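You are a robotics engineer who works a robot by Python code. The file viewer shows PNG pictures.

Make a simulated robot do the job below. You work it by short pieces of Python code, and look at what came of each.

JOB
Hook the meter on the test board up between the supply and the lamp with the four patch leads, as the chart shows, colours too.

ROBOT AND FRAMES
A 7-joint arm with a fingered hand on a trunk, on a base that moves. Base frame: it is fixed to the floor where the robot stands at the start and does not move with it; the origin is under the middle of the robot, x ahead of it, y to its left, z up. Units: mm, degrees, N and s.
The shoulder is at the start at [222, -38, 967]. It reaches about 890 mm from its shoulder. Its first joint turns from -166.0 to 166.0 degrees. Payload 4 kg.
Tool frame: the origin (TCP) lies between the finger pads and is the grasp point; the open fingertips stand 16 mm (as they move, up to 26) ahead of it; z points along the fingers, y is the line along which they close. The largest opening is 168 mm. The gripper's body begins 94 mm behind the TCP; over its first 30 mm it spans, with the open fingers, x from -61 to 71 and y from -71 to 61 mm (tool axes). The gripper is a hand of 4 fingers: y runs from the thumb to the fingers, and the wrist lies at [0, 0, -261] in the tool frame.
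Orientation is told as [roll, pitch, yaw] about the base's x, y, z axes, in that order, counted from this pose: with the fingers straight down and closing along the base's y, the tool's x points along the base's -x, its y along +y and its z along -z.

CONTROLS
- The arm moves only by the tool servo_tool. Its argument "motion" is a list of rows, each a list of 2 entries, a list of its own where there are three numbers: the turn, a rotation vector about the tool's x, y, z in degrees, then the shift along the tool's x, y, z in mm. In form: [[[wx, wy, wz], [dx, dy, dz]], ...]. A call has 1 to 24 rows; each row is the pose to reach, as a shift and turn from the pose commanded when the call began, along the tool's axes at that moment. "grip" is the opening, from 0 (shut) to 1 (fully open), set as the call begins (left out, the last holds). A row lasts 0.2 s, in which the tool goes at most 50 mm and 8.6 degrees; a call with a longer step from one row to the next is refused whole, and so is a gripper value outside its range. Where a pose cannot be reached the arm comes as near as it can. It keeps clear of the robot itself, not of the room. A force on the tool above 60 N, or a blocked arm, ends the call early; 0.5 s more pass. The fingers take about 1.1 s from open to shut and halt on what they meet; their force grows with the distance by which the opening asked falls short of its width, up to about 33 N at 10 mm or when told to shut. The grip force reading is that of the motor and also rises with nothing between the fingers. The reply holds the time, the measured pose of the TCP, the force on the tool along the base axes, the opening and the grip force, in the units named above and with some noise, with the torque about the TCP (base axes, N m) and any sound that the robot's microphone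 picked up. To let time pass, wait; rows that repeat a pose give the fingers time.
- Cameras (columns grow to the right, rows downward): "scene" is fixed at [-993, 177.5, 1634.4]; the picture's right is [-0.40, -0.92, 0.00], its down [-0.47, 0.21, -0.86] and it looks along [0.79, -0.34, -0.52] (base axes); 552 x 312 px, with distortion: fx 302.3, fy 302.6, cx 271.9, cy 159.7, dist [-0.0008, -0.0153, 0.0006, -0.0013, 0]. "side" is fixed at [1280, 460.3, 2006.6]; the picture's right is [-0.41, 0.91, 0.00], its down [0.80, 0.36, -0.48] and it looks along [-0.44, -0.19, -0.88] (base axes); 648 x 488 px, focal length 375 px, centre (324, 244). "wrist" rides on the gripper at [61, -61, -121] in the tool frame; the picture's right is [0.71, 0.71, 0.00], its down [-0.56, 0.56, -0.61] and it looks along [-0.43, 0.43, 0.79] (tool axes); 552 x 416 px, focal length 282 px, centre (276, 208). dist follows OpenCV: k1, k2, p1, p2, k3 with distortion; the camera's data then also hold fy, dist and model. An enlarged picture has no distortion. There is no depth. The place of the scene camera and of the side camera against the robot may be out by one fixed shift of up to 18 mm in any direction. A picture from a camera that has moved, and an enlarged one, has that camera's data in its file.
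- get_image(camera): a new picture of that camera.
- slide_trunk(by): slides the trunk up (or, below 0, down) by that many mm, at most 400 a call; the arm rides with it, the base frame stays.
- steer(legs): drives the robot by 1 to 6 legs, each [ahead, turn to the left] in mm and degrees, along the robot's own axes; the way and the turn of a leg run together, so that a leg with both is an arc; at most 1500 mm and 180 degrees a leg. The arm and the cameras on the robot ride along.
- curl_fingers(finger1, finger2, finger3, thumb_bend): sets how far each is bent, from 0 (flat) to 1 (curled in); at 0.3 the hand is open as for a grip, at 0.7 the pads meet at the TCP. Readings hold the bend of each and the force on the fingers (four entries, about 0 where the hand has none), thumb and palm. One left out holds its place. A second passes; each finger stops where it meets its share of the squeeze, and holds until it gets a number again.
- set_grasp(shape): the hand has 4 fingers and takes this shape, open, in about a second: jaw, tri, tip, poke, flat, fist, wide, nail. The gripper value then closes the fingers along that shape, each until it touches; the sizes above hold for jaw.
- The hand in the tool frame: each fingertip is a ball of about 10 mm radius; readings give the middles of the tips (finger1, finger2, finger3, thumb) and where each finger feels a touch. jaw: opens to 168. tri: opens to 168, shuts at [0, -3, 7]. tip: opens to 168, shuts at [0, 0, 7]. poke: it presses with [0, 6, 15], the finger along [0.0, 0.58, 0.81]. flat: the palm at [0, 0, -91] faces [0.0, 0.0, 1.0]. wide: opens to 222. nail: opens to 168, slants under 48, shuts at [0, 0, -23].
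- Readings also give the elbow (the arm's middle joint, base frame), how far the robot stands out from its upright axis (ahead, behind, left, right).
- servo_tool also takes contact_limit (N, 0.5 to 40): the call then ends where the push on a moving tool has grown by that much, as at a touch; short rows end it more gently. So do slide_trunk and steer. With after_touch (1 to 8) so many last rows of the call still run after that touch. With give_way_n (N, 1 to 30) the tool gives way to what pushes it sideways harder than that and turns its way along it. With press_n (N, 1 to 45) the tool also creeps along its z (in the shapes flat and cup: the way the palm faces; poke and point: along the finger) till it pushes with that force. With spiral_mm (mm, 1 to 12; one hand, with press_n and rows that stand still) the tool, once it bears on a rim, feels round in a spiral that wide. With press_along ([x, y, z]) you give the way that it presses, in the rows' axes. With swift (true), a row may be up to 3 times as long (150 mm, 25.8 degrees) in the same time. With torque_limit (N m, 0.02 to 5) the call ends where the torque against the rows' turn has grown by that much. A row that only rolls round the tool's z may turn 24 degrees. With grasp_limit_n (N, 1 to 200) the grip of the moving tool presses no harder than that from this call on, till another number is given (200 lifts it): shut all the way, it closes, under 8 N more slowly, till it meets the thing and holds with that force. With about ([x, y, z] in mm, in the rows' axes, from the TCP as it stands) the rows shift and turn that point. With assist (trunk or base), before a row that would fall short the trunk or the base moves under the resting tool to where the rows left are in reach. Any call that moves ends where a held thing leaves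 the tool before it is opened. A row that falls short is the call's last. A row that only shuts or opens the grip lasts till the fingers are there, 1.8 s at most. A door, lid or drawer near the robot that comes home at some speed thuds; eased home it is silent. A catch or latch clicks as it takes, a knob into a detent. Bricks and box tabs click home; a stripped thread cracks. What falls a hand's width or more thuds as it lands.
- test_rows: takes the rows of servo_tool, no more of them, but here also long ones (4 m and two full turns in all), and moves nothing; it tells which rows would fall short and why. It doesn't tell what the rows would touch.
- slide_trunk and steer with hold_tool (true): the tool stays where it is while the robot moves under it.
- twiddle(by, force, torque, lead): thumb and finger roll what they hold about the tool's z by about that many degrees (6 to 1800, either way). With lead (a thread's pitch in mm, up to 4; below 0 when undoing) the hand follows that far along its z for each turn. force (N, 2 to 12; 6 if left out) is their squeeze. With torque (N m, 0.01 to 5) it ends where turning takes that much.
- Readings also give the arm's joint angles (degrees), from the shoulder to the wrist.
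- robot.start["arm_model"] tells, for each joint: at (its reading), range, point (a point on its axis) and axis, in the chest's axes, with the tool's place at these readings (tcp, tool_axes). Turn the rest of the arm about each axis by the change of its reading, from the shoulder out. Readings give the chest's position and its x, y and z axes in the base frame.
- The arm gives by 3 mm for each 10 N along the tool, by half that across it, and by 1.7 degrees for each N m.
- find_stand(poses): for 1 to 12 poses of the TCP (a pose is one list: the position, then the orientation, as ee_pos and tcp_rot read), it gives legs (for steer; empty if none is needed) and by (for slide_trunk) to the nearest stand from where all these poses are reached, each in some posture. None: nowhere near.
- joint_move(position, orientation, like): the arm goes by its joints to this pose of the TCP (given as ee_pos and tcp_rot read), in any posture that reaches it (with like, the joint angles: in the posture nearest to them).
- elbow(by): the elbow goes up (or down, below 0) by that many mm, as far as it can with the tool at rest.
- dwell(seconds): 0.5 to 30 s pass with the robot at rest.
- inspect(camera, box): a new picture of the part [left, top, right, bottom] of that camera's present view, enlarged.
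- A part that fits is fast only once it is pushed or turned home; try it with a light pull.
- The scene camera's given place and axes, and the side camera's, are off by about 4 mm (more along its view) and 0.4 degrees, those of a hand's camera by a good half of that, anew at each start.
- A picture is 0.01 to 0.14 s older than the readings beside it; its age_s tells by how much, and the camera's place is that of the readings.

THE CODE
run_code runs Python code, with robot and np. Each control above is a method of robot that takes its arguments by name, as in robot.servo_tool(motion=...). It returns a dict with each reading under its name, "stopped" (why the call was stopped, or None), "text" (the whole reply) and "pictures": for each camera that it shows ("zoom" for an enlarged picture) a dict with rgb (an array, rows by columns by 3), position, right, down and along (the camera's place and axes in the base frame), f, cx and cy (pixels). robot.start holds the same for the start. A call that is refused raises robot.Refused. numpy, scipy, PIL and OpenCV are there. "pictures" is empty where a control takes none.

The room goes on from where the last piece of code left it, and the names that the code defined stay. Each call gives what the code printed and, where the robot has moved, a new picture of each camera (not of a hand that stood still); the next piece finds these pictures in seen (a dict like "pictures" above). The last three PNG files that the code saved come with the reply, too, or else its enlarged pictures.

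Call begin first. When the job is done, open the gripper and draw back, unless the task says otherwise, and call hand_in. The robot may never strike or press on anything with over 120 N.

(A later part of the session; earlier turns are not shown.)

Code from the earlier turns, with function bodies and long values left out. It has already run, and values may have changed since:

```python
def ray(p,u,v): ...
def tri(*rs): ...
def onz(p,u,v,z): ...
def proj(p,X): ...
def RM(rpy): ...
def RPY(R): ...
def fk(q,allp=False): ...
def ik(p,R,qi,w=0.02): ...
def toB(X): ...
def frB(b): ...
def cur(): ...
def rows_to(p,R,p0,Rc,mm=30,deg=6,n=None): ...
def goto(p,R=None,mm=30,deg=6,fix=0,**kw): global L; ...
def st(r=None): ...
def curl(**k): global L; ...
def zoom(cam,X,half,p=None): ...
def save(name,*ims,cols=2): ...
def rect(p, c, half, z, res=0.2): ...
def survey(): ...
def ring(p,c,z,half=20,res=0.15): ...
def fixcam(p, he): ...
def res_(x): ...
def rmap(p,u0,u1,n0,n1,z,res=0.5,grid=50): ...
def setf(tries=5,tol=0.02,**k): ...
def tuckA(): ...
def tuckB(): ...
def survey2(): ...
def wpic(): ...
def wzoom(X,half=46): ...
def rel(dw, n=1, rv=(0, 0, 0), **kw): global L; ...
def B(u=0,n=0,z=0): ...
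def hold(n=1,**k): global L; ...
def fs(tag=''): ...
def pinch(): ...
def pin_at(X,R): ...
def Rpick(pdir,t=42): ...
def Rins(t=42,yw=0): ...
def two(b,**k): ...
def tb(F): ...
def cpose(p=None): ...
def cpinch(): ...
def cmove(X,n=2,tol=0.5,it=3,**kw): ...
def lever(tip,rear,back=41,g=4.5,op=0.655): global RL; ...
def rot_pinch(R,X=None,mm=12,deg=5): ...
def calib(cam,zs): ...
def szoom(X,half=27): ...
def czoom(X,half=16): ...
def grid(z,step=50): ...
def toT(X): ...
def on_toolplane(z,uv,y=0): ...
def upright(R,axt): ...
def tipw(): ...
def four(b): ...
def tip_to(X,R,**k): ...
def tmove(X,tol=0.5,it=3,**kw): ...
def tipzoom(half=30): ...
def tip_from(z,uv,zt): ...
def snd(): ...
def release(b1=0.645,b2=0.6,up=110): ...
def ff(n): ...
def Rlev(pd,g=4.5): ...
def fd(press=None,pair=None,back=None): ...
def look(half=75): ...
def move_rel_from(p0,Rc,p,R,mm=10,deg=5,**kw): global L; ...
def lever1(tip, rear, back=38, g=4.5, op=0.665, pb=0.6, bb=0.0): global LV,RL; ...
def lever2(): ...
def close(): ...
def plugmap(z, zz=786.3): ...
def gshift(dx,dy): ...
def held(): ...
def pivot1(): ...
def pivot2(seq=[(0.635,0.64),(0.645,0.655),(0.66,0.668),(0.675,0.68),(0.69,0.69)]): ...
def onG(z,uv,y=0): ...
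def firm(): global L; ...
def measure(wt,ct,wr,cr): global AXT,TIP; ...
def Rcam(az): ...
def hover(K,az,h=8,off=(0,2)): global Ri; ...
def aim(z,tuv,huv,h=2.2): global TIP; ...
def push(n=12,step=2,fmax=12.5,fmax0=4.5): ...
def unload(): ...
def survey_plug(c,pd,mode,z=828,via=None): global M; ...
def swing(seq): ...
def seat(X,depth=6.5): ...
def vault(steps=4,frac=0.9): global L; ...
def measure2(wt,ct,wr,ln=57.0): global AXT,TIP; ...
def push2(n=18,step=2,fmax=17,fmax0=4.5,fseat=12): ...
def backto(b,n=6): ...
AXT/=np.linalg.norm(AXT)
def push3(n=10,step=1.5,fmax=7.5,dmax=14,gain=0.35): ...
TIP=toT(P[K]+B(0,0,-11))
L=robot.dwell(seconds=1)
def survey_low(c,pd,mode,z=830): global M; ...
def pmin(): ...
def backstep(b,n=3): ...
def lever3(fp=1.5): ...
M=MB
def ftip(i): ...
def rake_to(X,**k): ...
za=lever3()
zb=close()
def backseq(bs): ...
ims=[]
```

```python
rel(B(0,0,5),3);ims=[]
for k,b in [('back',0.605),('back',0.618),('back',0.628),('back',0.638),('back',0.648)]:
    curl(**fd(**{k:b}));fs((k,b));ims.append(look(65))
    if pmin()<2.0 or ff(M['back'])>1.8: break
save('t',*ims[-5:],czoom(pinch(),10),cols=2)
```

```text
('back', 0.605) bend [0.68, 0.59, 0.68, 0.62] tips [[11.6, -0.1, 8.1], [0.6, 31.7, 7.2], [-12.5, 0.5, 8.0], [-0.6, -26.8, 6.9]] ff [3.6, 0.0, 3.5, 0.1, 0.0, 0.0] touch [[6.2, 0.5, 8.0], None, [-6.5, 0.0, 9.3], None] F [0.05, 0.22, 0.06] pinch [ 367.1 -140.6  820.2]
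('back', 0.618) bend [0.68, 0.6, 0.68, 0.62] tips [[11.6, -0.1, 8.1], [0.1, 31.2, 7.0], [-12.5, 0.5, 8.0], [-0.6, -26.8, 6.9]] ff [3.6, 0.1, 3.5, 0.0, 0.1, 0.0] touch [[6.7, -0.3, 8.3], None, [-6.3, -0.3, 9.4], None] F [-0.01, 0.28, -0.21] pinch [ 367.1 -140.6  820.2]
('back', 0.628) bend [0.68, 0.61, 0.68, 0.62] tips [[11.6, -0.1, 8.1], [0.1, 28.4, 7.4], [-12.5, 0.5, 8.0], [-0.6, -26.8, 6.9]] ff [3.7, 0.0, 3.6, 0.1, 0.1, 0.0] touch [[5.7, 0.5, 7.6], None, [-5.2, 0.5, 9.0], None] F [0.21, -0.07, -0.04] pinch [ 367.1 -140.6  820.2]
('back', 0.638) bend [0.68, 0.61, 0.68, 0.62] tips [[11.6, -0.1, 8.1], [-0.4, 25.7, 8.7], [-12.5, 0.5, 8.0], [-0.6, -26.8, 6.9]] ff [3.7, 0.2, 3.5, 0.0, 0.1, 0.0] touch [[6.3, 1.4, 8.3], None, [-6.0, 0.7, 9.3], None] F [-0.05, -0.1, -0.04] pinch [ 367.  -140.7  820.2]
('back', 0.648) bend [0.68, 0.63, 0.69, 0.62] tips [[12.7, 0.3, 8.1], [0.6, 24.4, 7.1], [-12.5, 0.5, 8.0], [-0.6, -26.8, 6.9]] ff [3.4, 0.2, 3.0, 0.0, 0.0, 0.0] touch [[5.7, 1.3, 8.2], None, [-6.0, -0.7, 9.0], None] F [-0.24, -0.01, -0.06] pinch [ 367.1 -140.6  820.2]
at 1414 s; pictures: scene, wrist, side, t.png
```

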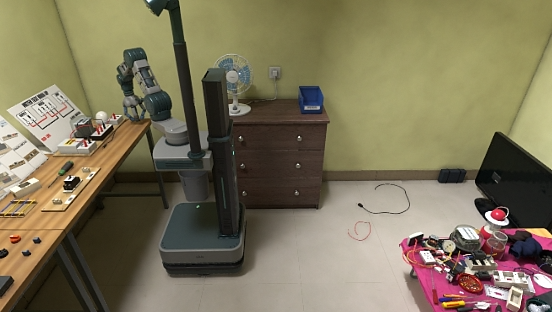

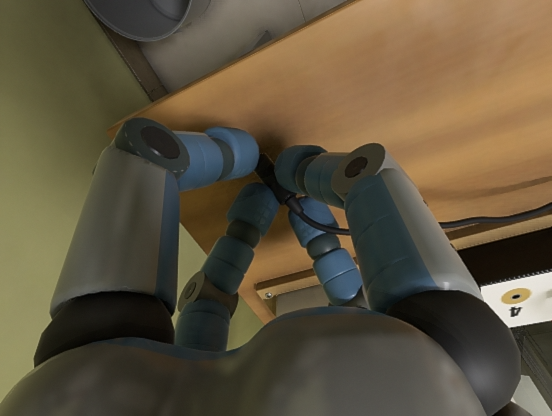

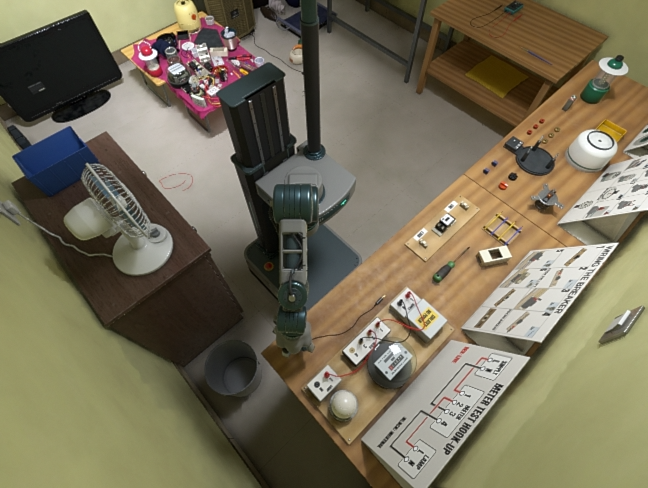

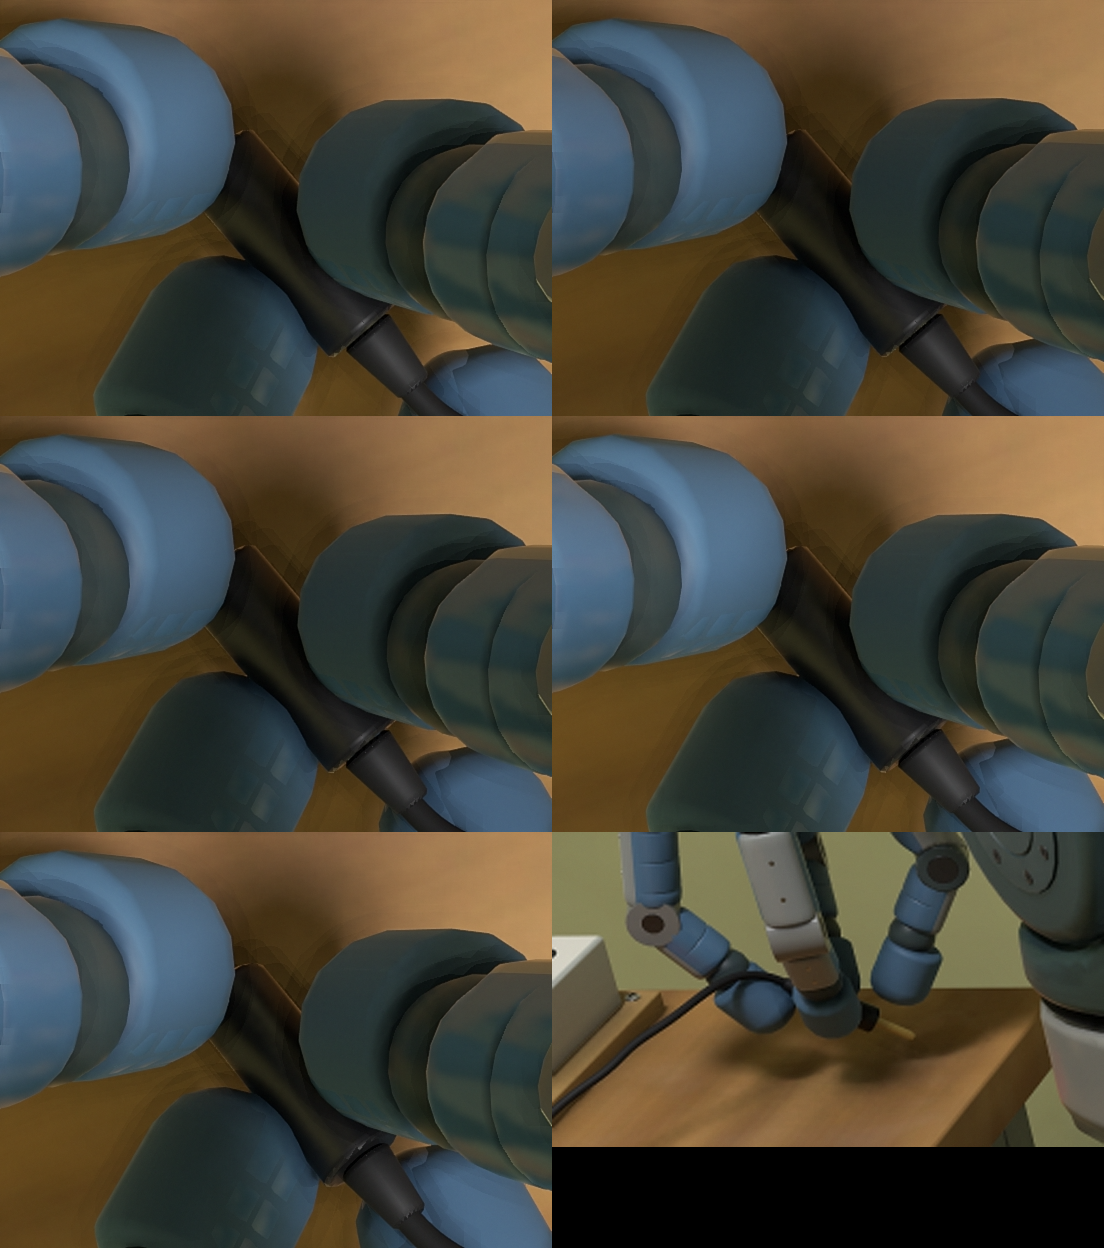

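```python
ims=[]
for p,b in [(0.632,0.655),(0.643,0.660),(0.653,0.665),(0.663,0.67),(0.672,0.675),(0.68,0.68),(0.686,0.685)]:
    curl(**fd(press=p,back=b));fs((p,b));ims.append(look(65))
    if pmin()<1.0: break
    if p==0.643: rel(B(0,0,4),2)
zw=wzoom(pinch()+B(0,0,-5),80); zc=czoom(pinch()+B(0,0,-5),8)
save('t',*ims[-4:],zw,zc,cols=2)
```

```text
(0.632, 0.655) bend [0.68, 0.64, 0.69, 0.63] tips [[12.7, 0.3, 8.1], [0.2, 20.5, 7.2], [-12.5, 0.5, 8.0], [0.0, -24.9, 6.7]] ff [3.9, 1.3, 3.5, 0.0, 0.0, 0.1] touch [[5.5, 1.1, 7.9], [-1.0, 13.6, 6.0], [-6.2, 1.0, 9.0], None] F [-0.03, 0.37, -0.2] pinch [ 367.1 -140.6  820.2]
(0.643, 0.66) bend [0.68, 0.65, 0.68, 0.64] tips [[12.7, 0.3, 8.1], [-0.4, 19.9, 7.9], [-12.5, 0.5, 8.0], [0.1, -21.4, 6.8]] ff [3.8, 2.4, 3.2, 0.0, 0.1, 0.0] touch [[5.5, 1.9, 7.3], [0.5, 13.0, 6.6], [-5.6, 0.9, 9.2], None] F [-0.1, -0.07, -0.3] pinch [ 367.1 -140.6  820.2]
(0.653, 0.665) bend [0.68, 0.65, 0.69, 0.65] tips [[12.7, 0.3, 8.1], [-0.3, 20.2, 7.8], [-12.5, 0.5, 8.0], [0.4, -20.2, 6.9]] ff [3.9, 2.9, 3.6, 0.0, 0.1, 0.0] touch [[6.1, 2.2, 8.6], [0.1, 11.8, 7.1], [-6.3, 0.6, 9.1], None] F [0.03, 0.22, 0.07] pinch [ 367.4 -142.3  823. ]
(0.663, 0.67) bend [0.68, 0.65, 0.69, 0.66] tips [[12.7, 0.3, 8.1], [0.1, 19.0, 8.4], [-12.5, 0.5, 8.0], [-0.6, -18.3, 7.3]] ff [3.6, 3.0, 3.2, 0.1, 0.0, 0.1] touch [[5.3, 0.7, 7.7], [-0.5, 11.9, 8.2], [-6.2, 0.2, 8.7], None] F [-0.08, -0.3, 0.01] pinch [ 367.4 -142.3  823. ]
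(0.672, 0.675) bend [0.68, 0.65, 0.69, 0.67] tips [[12.7, 0.3, 8.1], [0.1, 19.4, 6.7], [-12.5, 0.5, 8.0], [1.2, -16.1, 7.2]] ff [3.9, 3.4, 3.6, 0.0, 0.1, 0.0] touch [[5.8, 2.0, 8.0], [-0.4, 12.5, 6.9], [-5.0, 0.7, 8.1], None] F [-0.06, -0.09, -0.17] pinch [ 367.4 -142.3  823. ]
(0.68, 0.68) bend [0.68, 0.64, 0.69, 0.69] tips [[13.3, -0.4, 8.4], [-0.4, 19.0, 9.6], [-12.5, 0.5, 8.0], [-0.3, -14.0, 7.3]] ff [3.3, 2.3, 3.2, 0.1, 2.1, 0.1] touch [[5.9, 0.8, 8.6], [-0.1, 12.0, 8.2], [-6.0, -0.7, 9.3], [0.6, -7.8, 12.8]] F [-0.1, -0.18, 0.16] pinch [ 367.4 -142.3  823. ]
(0.686, 0.685) bend [0.68, 0.65, 0.69, 0.68] tips [[12.8, -0.8, 8.1], [-0.4, 19.0, 9.6], [-12.5, 0.5, 8.0], [-0.1, -14.9, 7.7]] ff [3.6, 3.2, 3.3, 0.1, 0.5, 0.1] touch [[6.1, 1.0, 7.9], [-0.6, 11.6, 7.0], [-5.2, 0.2, 8.9], [-0.3, -8.2, 12.0]] F [0.19, -0.2, -0.39] pinch [ 367.4 -142.3  823. ]
at 1428 s; pictures: scene, wrist, side, t.png
```

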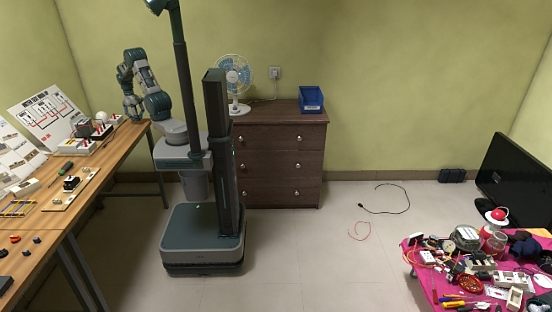

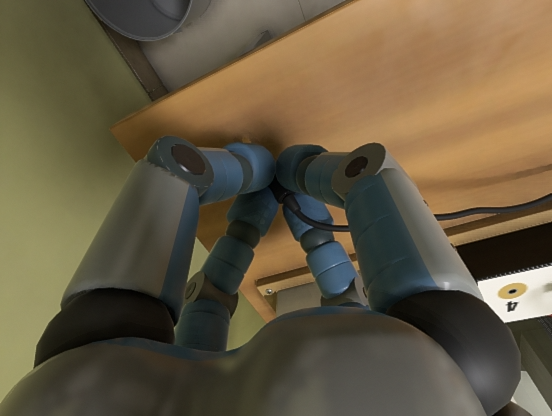

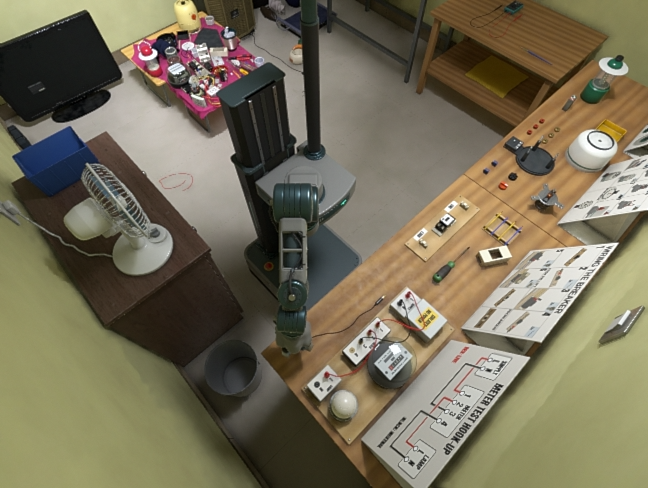

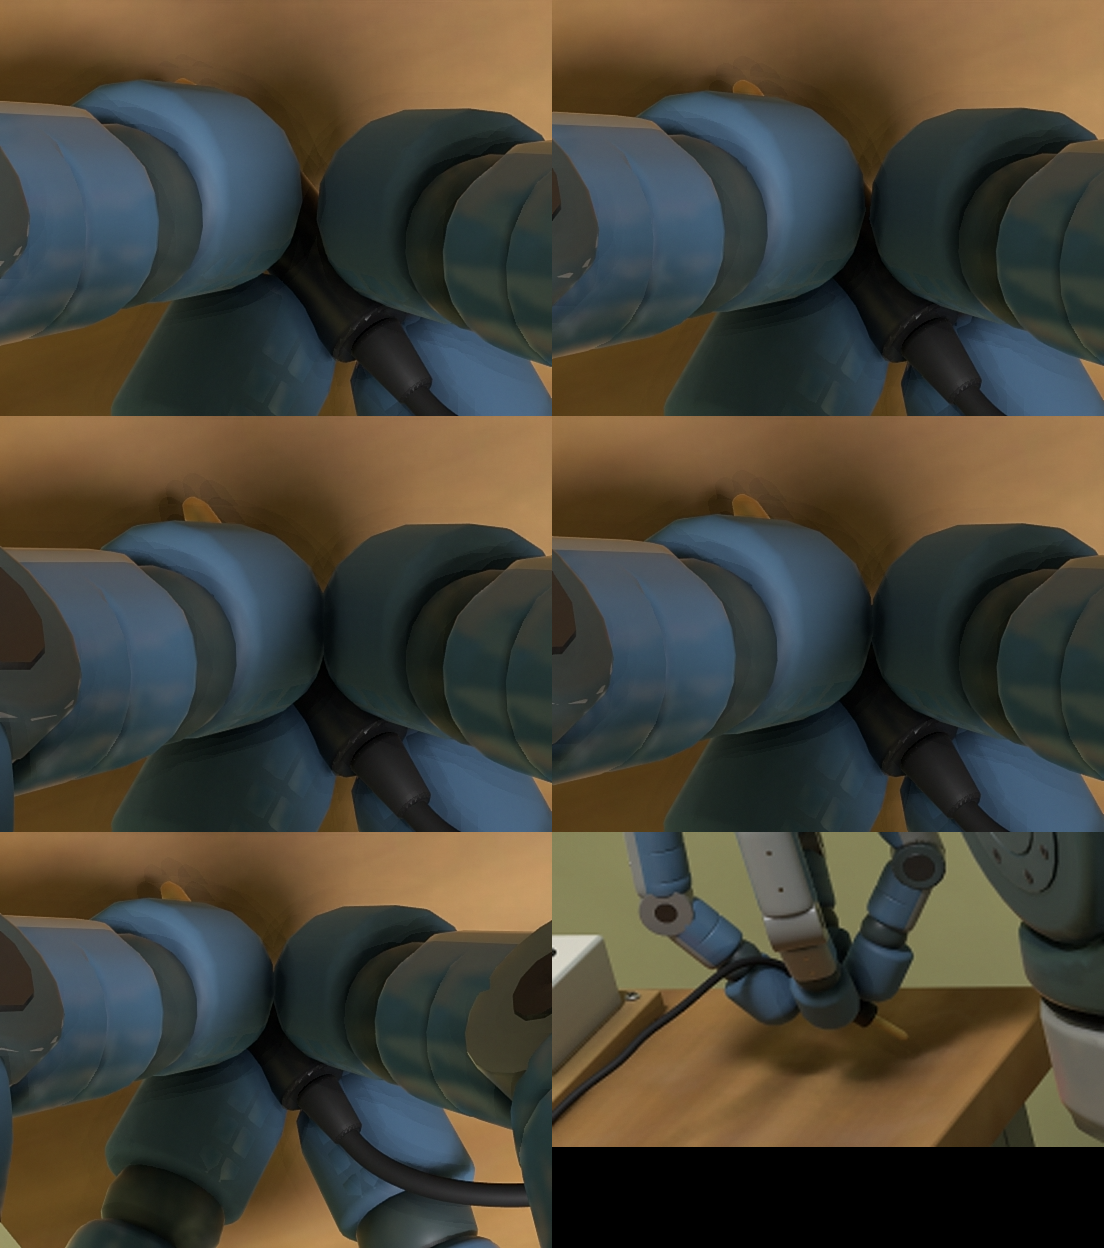

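```python
measure2((169,55),(353,203),(349,288));print(np.degrees(np.arccos(AXT[2])))
Ru=upright(cur()[1],AXT);print(tb(Ru[:,2]*100))
p0,Rc=cur();rows=rows_to(pin_at(frB([362,-128,818]),Ru),Ru,p0,Rc,12,5);print(robot.test_rows(motion=rows)['text'])
```

```text
tip [ -3.4 -24.   37.7] [0.2, 0.2] rear [ 6.3  8.1 -8.4] axis [-16.9 -56.3  80.9] at pinch [ 3.  -3.   7.5]
front in scene [319.4 180.3] tip [353.2 203.1]
35.98576899621687
[-35.6  46.7 -80.9]
every row is in reach
fingertips at the last pose, as now bent (base frame): [[1035.0, 276.0, 821.0], [1049.0, 292.0, 828.0], [1060.0, 276.0, 816.0], [1047.0, 263.0, 811.0]]
at 1428 s; pictures: scene, wrist, side
```

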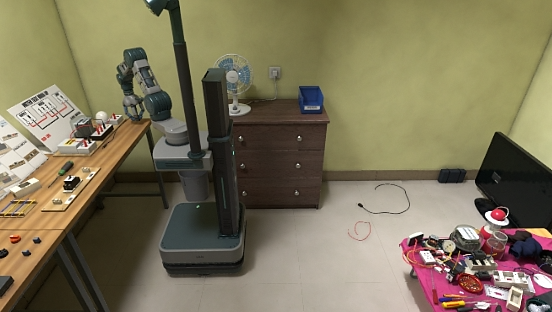

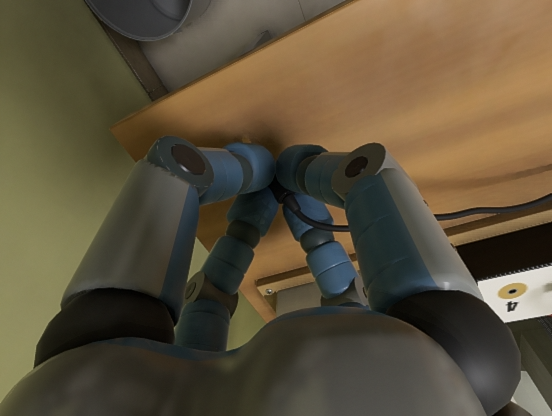

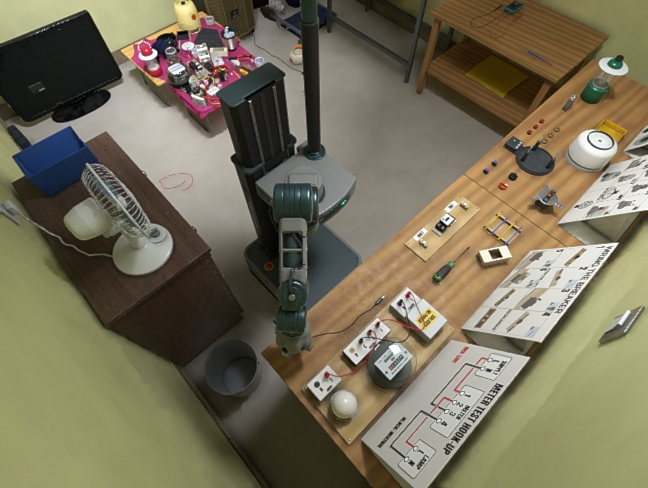

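```python
AXT=TIP-np.array([0.3,1.8,8.5]);print(np.linalg.norm(AXT));AXT/=np.linalg.norm(AXT);print(AXT*100,np.degrees(np.arccos(AXT[2])))
Ru=upright(cur()[1],AXT)
p0,Rc=cur();rows=rows_to(pin_at(frB([362,-128,818]),Ru),Ru,p0,Rc,12,5);print(robot.test_rows(motion=rows)['text'][:60])
rot_pinch(Ru,frB([362,-128,833]));fs();print(toB(tipw()));st()
rel(B(0,0,785-tipw()[2]),3,contact_limit=4)
zc0=None
for i in range(16):
    rel(B(0,0,-1.0),1);hold(2);F=L['mean force'][2]
    print(toB(tipw()),tb(np.array(L['mean force'])),L['finger forces'],L.get('touch')[1])
    if zc0 is None and F>1.2: zc0=i
    if F>10.5 or (zc0 is not None and i-zc0>=5): break
save('t',look(65),czoom(pinch()+B(0,0,-15),8))
```

```text
39.137438589588434
[ -9.4 -65.8  74.7] 41.68994636936447
every row is in reach
fingertips at the last pose, as now be
 bend [0.68, 0.65, 0.69, 0.68] tips [[12.8, -0.8, 8.1], [-0.4, 19.0, 9.6], [-12.5, 0.5, 8.0], [-0.1, -14.9, 7.7]] ff [3.5, 3.1, 3.4, 0.1, 0.5, 0.1] touch [[6.5, 1.3, 8.0], [-1.4, 12.1, 7.1], [-4.9, 0.4, 9.0], [0.4, -7.9, 13.3]] F [0.1, -0.3, -0.6] pinch [ 362.4 -127.4  834.2]
[ 362.4 -125.9  795.3]
B [ 364.6 -131.5  839.4] rot [41.4, 5.3, -0.6] F [0.1, -0.3, -0.6] q [60.3, 12.9, 35.3, 109.8, -50.4, 32.2, -64.0]
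[ 362.3 -125.6  783.9] [ 0.  -0.7 -0.2] [3.6, 3.2, 3.4, 0.0, 0.4, 0.1] [-1.9, 11.8, 7.0]
[ 360.9 -124.9  783.6] [-0.2 -0.2 -0.3] [3.6, 3.0, 3.4, 0.1, 0.5, 0.0] [-1.8, 11.3, 7.8]
[ 362.6 -126.   780.7] [0.  0.4 0.5] [3.7, 3.2, 3.4, 0.1, 0.5, 0.0] [-1.0, 11.3, 7.0]
[ 362.8 -126.1  780.4] [-0.1 -0.4  2.8] [3.8, 3.4, 3.7, 0.0, 0.6, 0.0] [-1.5, 12.0, 6.6]
[ 361.7 -127.2  781.4] [-0.3 -0.   5.2] [4.0, 3.4, 4.1, 0.0, 0.6, 0.0] [-1.2, 11.7, 6.9]
[ 362.1 -125.7  781.4] [ 0.5 -0.1  5.2] [4.1, 3.6, 4.5, 0.1, 0.7, 0.1] [-0.2, 11.8, 6.1]
[ 361.8 -127.1  779.9] [-0.1 -0.9  6.3] [4.6, 3.2, 5.0, 0.1, 0.8, 0.0] [0.3, 11.4, 6.4]
[ 362.4 -126.1  778.9] [ 0.8 -1.5  7.2] [3.7, 2.9, 4.5, 0.1, 3.0, 0.0] [-0.4, 13.8, 4.2]
[ 362.3 -126.   778.6] [ 1. -2.  7.] [3.6, 2.9, 4.6, 0.0, 3.3, 0.0] [-0.7, 12.7, 4.2]
at 1441 s; pictures: scene, wrist, side, t.png
```

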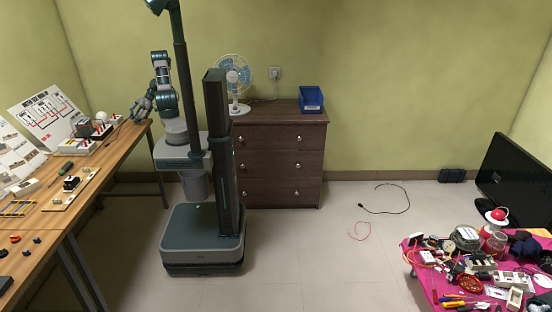

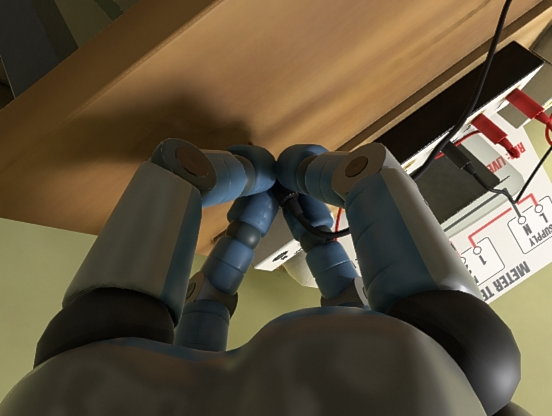

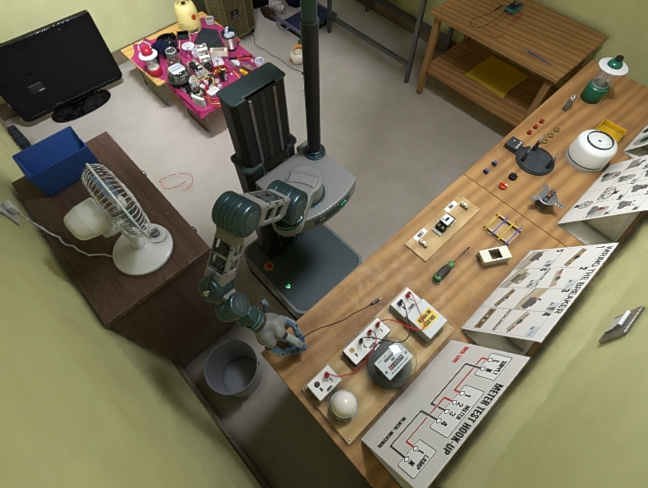

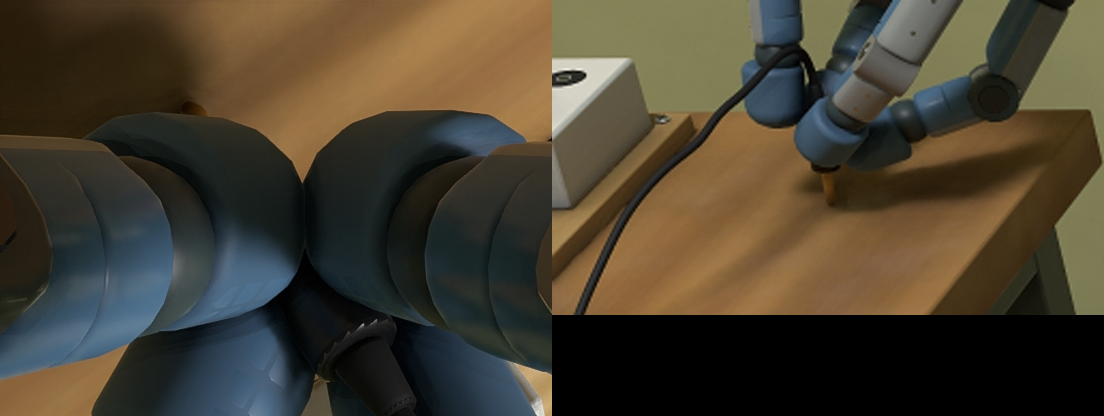

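```python
for i in range(2):
    rel(B(0,0,-1.0),1);hold(2);print(toB(tipw()),tb(np.array(L['mean force'])),L['finger forces'],L.get('touch')[1])
rel(B(0,0,1.0),1);hold(2);fs();ims=vault(5);save('t',*ims,look(65),cols=2)
```

```text
[ 361.4 -126.7  777. ] [ 0.7 -2.1  8. ] [3.8, 2.7, 4.6, 0.0, 3.8, 0.1] [-0.2, 12.5, 3.8]
[ 361.2 -127.1  777.2] [ 0.9 -1.9  7.5] [3.8, 2.6, 4.7, 0.0, 4.0, 0.1] [0.0, 13.0, 2.8]
 bend [0.67, 0.65, 0.69, 0.68] tips [[13.1, -0.4, 8.9], [-0.8, 18.1, 8.5], [-10.6, 0.4, 7.8], [0.4, -13.2, 6.3]] ff [3.6, 2.8, 4.4, 0.1, 3.9, 0.1] touch [[6.5, 0.7, 8.1], [0.2, 12.7, 3.8], [-4.8, -1.1, 8.2], [0.1, -6.0, 9.9]] F [0.38, -1.88, 5.61] pinch [ 364.5 -128.1  816.5]
0 bend [0.68, 0.67, 0.68, 0.68] tips [[13.9, -0.1, 6.7], [0.5, 13.9, 7.0], [-12.4, 0.3, 7.4], [0.2, -13.9, 7.5]] ff [1.9, 1.6, 1.1, 0.1, 0.0, 0.0] touch [[5.9, 0.0, 6.3], [0.4, 8.2, 7.0], [-5.8, 0.1, 8.0], None] F [0.0, -0.48, 1.57] pinch [ 361.  -127.6  814. ]
1 bend [0.67, 0.68, 0.68, 0.69] tips [[14.6, -0.2, 7.9], [0.2, 13.6, 8.4], [-13.5, -0.1, 6.4], [-0.1, -11.9, 7.0]] ff [0.4, 1.2, 1.6, 0.0, 1.5, 0.0] touch [[6.3, -0.1, 6.7], [-1.1, 7.8, 7.9], [-5.8, -0.8, 8.6], [-0.7, -4.5, 6.4]] F [0.11, -0.08, 0.58] pinch [ 363.  -127.8  814.6]
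2 bend [0.68, 0.68, 0.68, 0.69] tips [[12.4, 0.1, 8.3], [0.3, 12.9, 7.9], [-13.6, 0.3, 8.0], [0.2, -11.9, 8.4]] ff [1.7, 2.7, 1.5, 0.1, 1.6, 0.0] touch [[6.3, -0.2, 6.9], [-0.4, 8.1, 9.2], [-5.8, -0.2, 8.3], [0.2, -4.5, 6.8]] F [-0.15, -0.15, 0.98] pinch [ 362.2 -127.8  813.8]
3 bend [0.68, 0.67, 0.69, 0.68] tips [[12.7, -0.3, 6.7], [0.4, 14.3, 8.1], [-12.1, 0.1, 6.7], [-0.6, -11.6, 6.2]] ff [3.7, 2.7, 4.4, 0.1, 3.9, 0.0] touch [[5.8, 0.4, 5.7], [0.7, 9.3, 8.3], [-6.5, -0.3, 8.0], [0.0, -4.4, 5.8]] F [-0.16, 0.08, 2.63] pinch [ 362.1 -126.8  813.5]
4 bend [0.68, 0.67, 0.68, 0.7] tips [[12.7, -0.3, 6.7], [0.6, 14.5, 6.8], [-12.9, 0.4, 7.0], [-0.5, -11.5, 6.9]] ff [2.9, 1.9, 1.2, 0.0, 3.5, 0.0] touch [[5.7, -0.5, 6.7], [0.2, 10.0, 9.1], [-5.7, 0.1, 7.9], [-0.2, -4.0, 5.2]] F [-0.11, 0.01, 2.16] pinch [ 362.2 -128.4  813.1]
at 1458 s; pictures: scene, wrist, side, t.png
```

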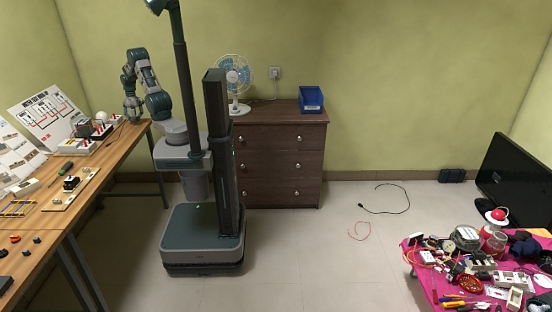

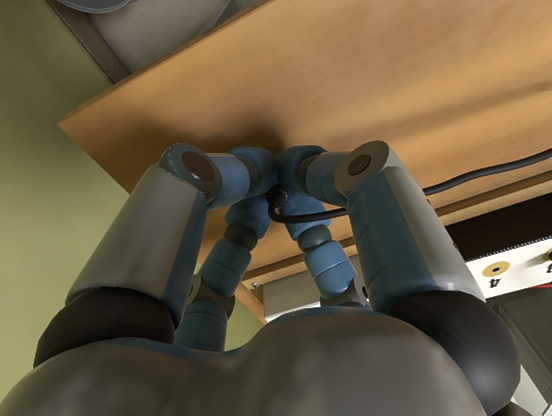

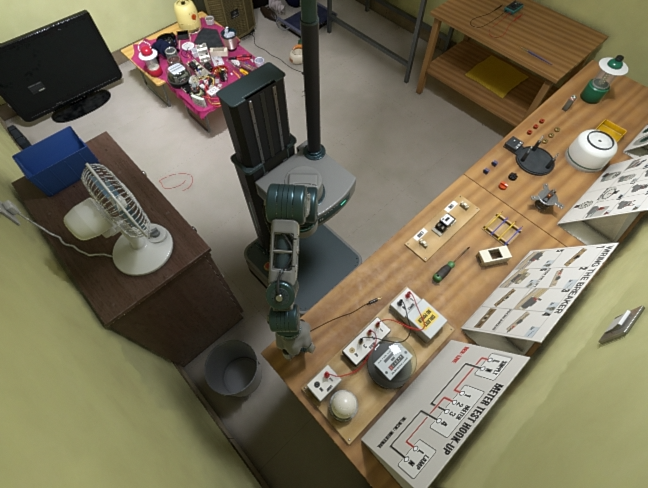

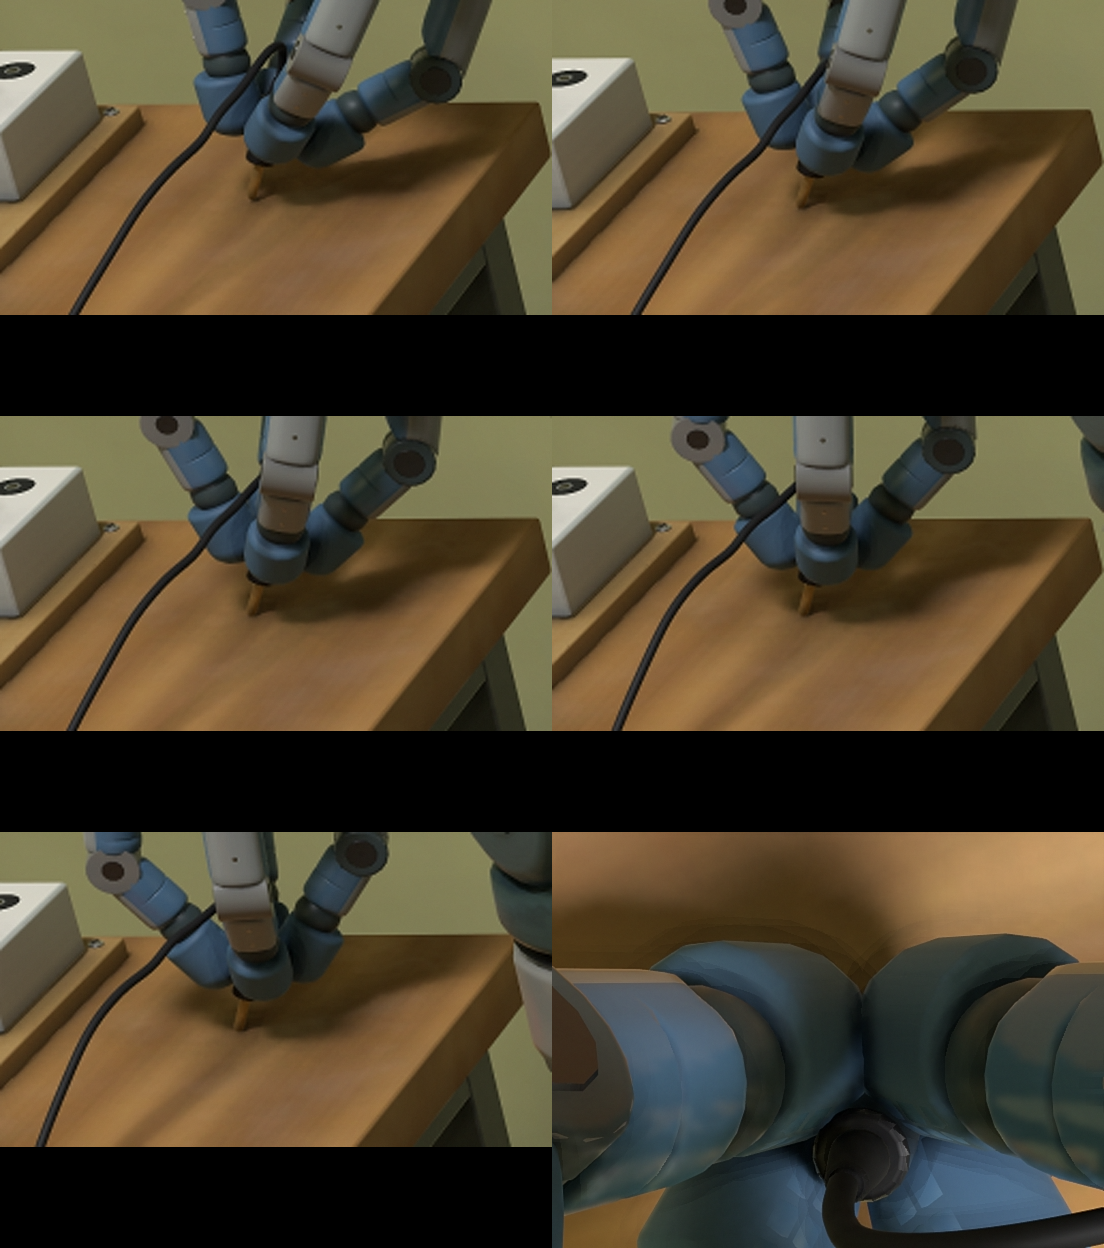

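```python
zc=czoom(pinch()+B(0,0,-15),8)
# tip on the bench top: read from the last scene picture
T=onz(ims[-1],240,197,780.5);print(toB(T),toB(pinch()))
d=T-pinch();print(tb(d))
v=tb(cur()[1][:,1]);print(v)
rel(B(v[0]*6,v[1]*6,0.8),4);four(0.695);fs()
za=czoom(pinch()+B(0,0,-15),8)
rel(B(0,0,6),3);four(0.70);fs()
save('t',za,czoom(pinch()+B(0,0,-15),8),look(65),cols=2)
```

```text
[ 361.4 -112.1  780.5] [ 362.2 -128.3  813. ]
[ -0.8  16.2 -32.5]
[-0.3  0.9  0.1]
 bend [0.68, 0.67, 0.68, 0.69] tips [[13.8, 0.0, 7.5], [-0.4, 14.1, 8.4], [-13.0, -0.3, 7.7], [-0.5, -13.0, 6.9]] ff [3.2, 2.7, 3.3, 0.1, 0.6, 0.0] touch [[6.4, 0.2, 6.5], [0.5, 7.9, 8.8], [-6.0, 0.4, 8.8], [-0.2, -5.9, 6.5]] F [-0.2, -0.58, 2.76] pinch [ 360.6 -122.1  813.8]
 bend [0.68, 0.67, 0.68, 0.7] tips [[12.8, -0.5, 7.8], [-0.7, 12.6, 9.1], [-13.0, -0.3, 7.7], [0.4, -10.9, 7.3]] ff [3.1, 3.4, 4.0, 0.1, 2.5, 0.1] touch [[5.6, 0.2, 8.3], [0.1, 8.9, 8.4], [-6.3, -1.0, 8.6], [0.0, -2.4, 7.1]] F [0.01, 0.05, 0.04] pinch [ 360.2 -122.6  818.5]
at 1462 s; pictures: scene, wrist, side, t.png
```

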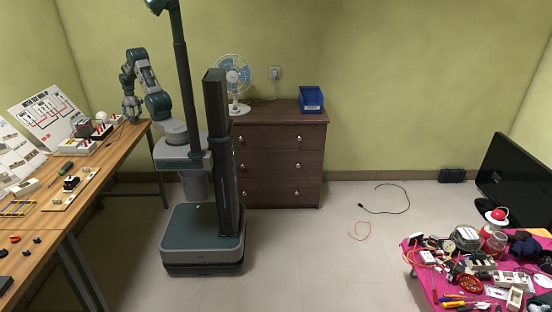

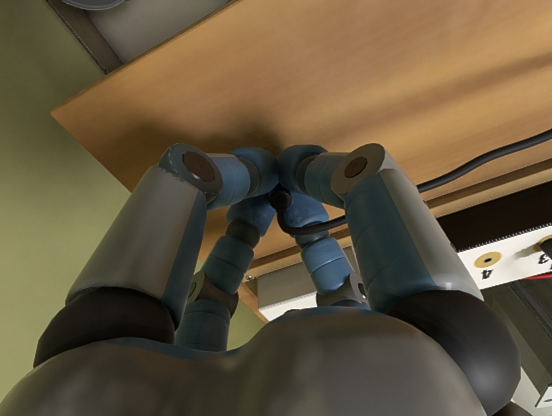

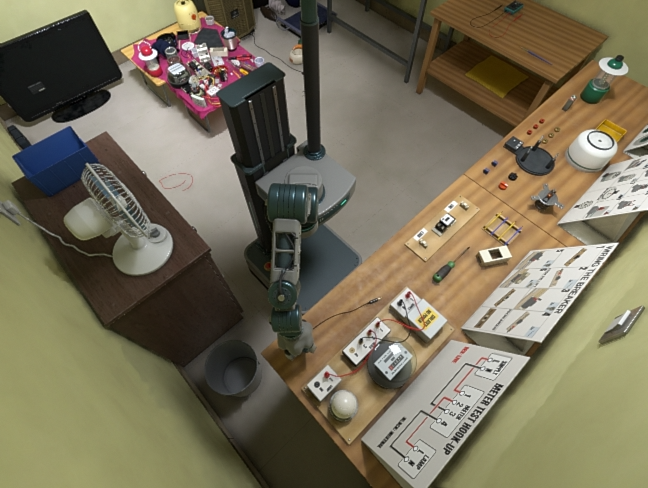

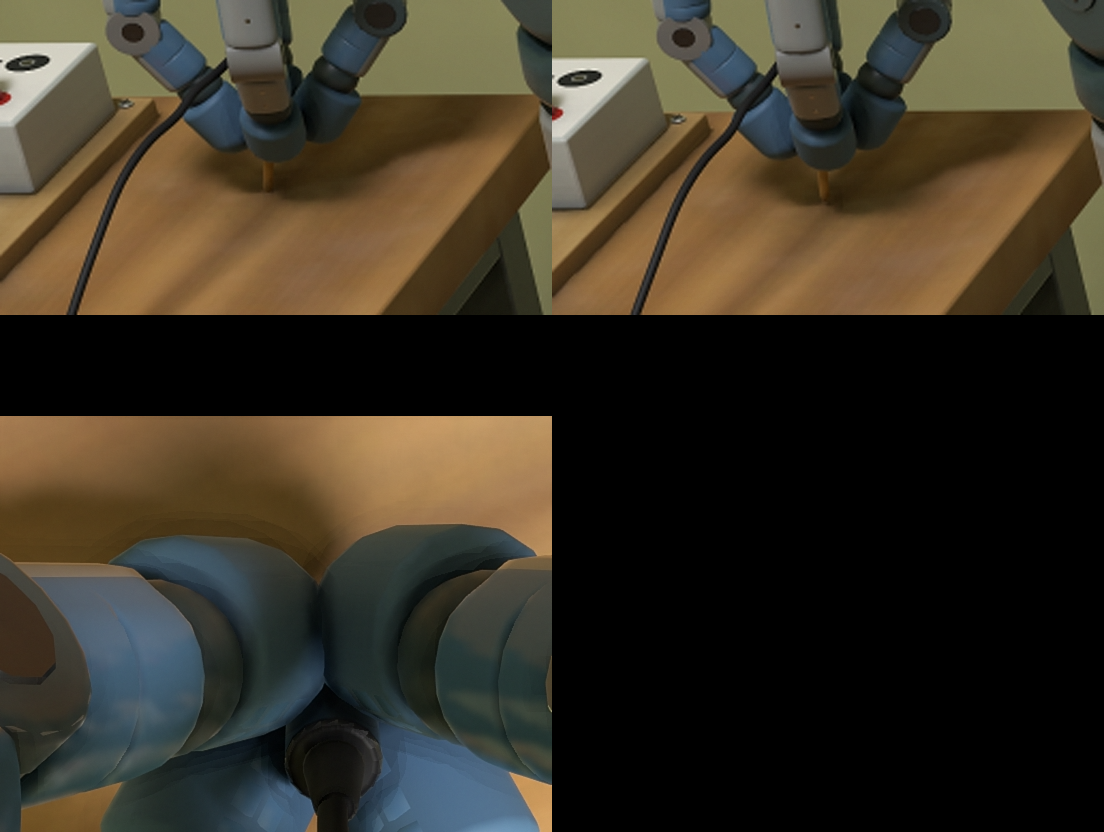

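```python
for i in range(8):
    rel(B(0,0,-1.0),1);hold(2)
    if L['mean force'][2]>1.8: break
print(L['mean force'],toB(pinch()))
v=cur()[1]@np.array([-0.6,0.8,0]);v[2]=0
rel(v*7,5);hold(2);print(L['mean force']);four(0.70);fs();za=look(65)
rel(B(0,0,8),3);zb=look(65);firm()
save('t',za,zb,look(65),czoom(pinch()+B(0,0,-15),8),cols=2)
```

```text
[-0.2, -0.19, 1.84] [ 359.5 -122.   815. ]
[0.22, -1.03, 3.02]
 bend [0.67, 0.67, 0.69, 0.7] tips [[14.9, -0.7, 7.8], [-0.2, 16.0, 9.4], [-11.9, -0.4, 7.8], [-0.7, -10.1, 6.7]] ff [0.7, 3.4, 3.7, 0.1, 2.9, 0.0] touch [[6.8, 1.4, 7.4], [-0.1, 9.0, 7.9], [-5.4, 1.3, 8.3], [0.3, -2.6, 7.6]] F [-0.14, -0.37, 1.66] pinch [ 361.9 -115.   814.6]
 bend [0.67, 0.68, 0.69, 0.7] tips [[13.3, 0.2, 10.0], [0.6, 13.0, 7.5], [-10.1, -0.6, 8.0], [0.2, -11.6, 6.8]] ff [4.9, 8.0, 7.4, 0.0, 7.9, 0.1] touch [[7.8, -0.2, 8.6], [-0.2, 7.9, 7.6], [-5.7, -0.3, 7.8], [0.5, -4.9, 7.9]] F [-0.4, -0.12, -0.28] pinch [ 361.7 -115.9  822.5]
 bend [0.67, 0.68, 0.69, 0.7] tips [[13.3, 0.2, 10.0], [0.6, 13.0, 7.5], [-10.1, -0.6, 8.0], [0.2, -11.6, 6.8]] ff [5.0, 8.0, 7.3, 0.0, 8.0, 0.0] touch [[7.9, 0.2, 9.1], [0.1, 7.8, 7.7], [-5.4, -0.3, 7.9], [0.3, -3.6, 6.8]] F [0.04, 0.2, 0.03] pinch [ 361.7 -115.9  822.5]
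at 1473 s; pictures: scene, wrist, side, t.png
```

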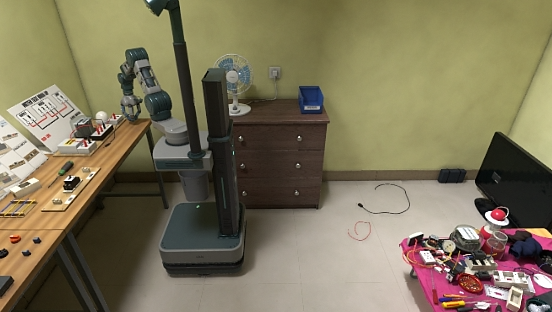

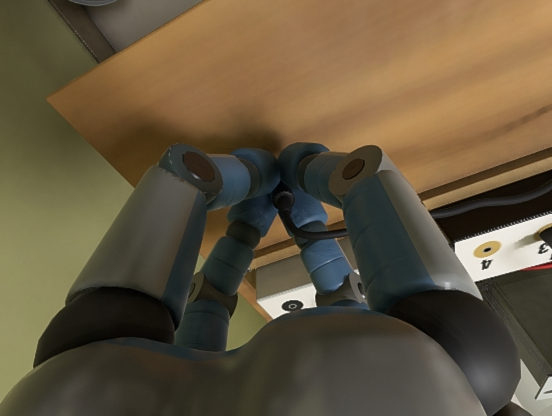

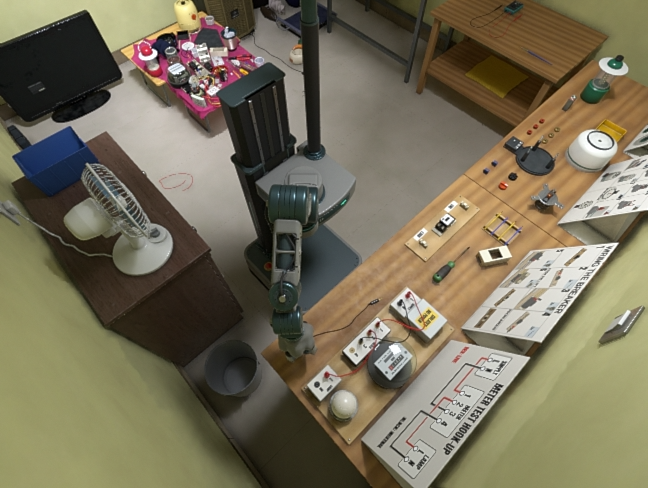

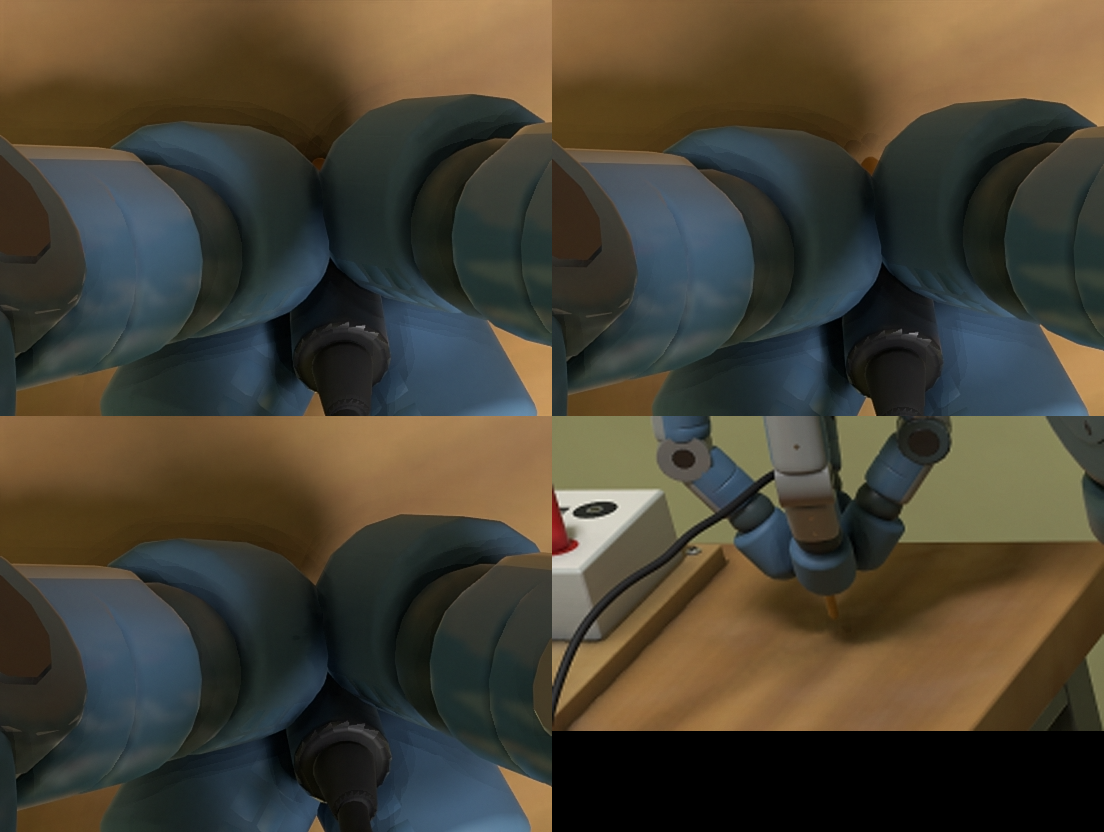

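```python
rel(B(0,0,-4),2)
for i in range(8):
    rel(B(0,0,-1.0),1);hold(2)
    if L['mean force'][2]>3.5: break
print(L['mean force'],toB(pinch()))
v=cur()[1]@np.array([-0.65,0.75,0]);v[2]=0
rel(v*9+B(0,0,-0.7),6);hold(2);print(L['mean force']);fs();za=look(65)
rel(B(0,0,8),3);zb=look(65);L=robot.dwell(seconds=1.5);fs()
save('t',za,zb,look(65),czoom(pinch()+B(0,0,-15),8),cols=2)
```

```text
[0.66, -0.16, 4.69] [ 361.7 -116.4  815.6]
[-1.89, -1.92, 5.03]
 bend [0.68, 0.68, 0.68, 0.7] tips [[13.0, -0.5, 8.4], [-0.3, 13.0, 7.5], [-12.6, -0.7, 8.0], [-0.7, -10.0, 6.7]] ff [9.8, 7.7, 6.1, 0.0, 9.9, 0.0] touch [[6.2, -0.8, 8.4], [-0.4, 8.5, 6.6], [-6.5, 0.2, 7.5], [0.0, -3.9, 7.6]] F [-1.89, -1.92, 5.03] pinch [ 365.5 -107.6  812.9]
 bend [0.68, 0.68, 0.68, 0.7] tips [[13.0, -0.5, 8.4], [-0.3, 13.0, 7.5], [-12.6, -0.7, 8.0], [-0.7, -10.0, 6.7]] ff [7.9, 8.0, 6.2, 0.0, 8.1, 0.0] touch [[6.0, 0.0, 8.1], [-0.5, 8.1, 7.4], [-5.2, 0.2, 8.5], [0.4, -3.6, 7.4]] F [0.03, 0.16, -0.11] pinch [ 365.4 -107.6  819.9]
at 1486 s; pictures: scene, wrist, side, t.png
```

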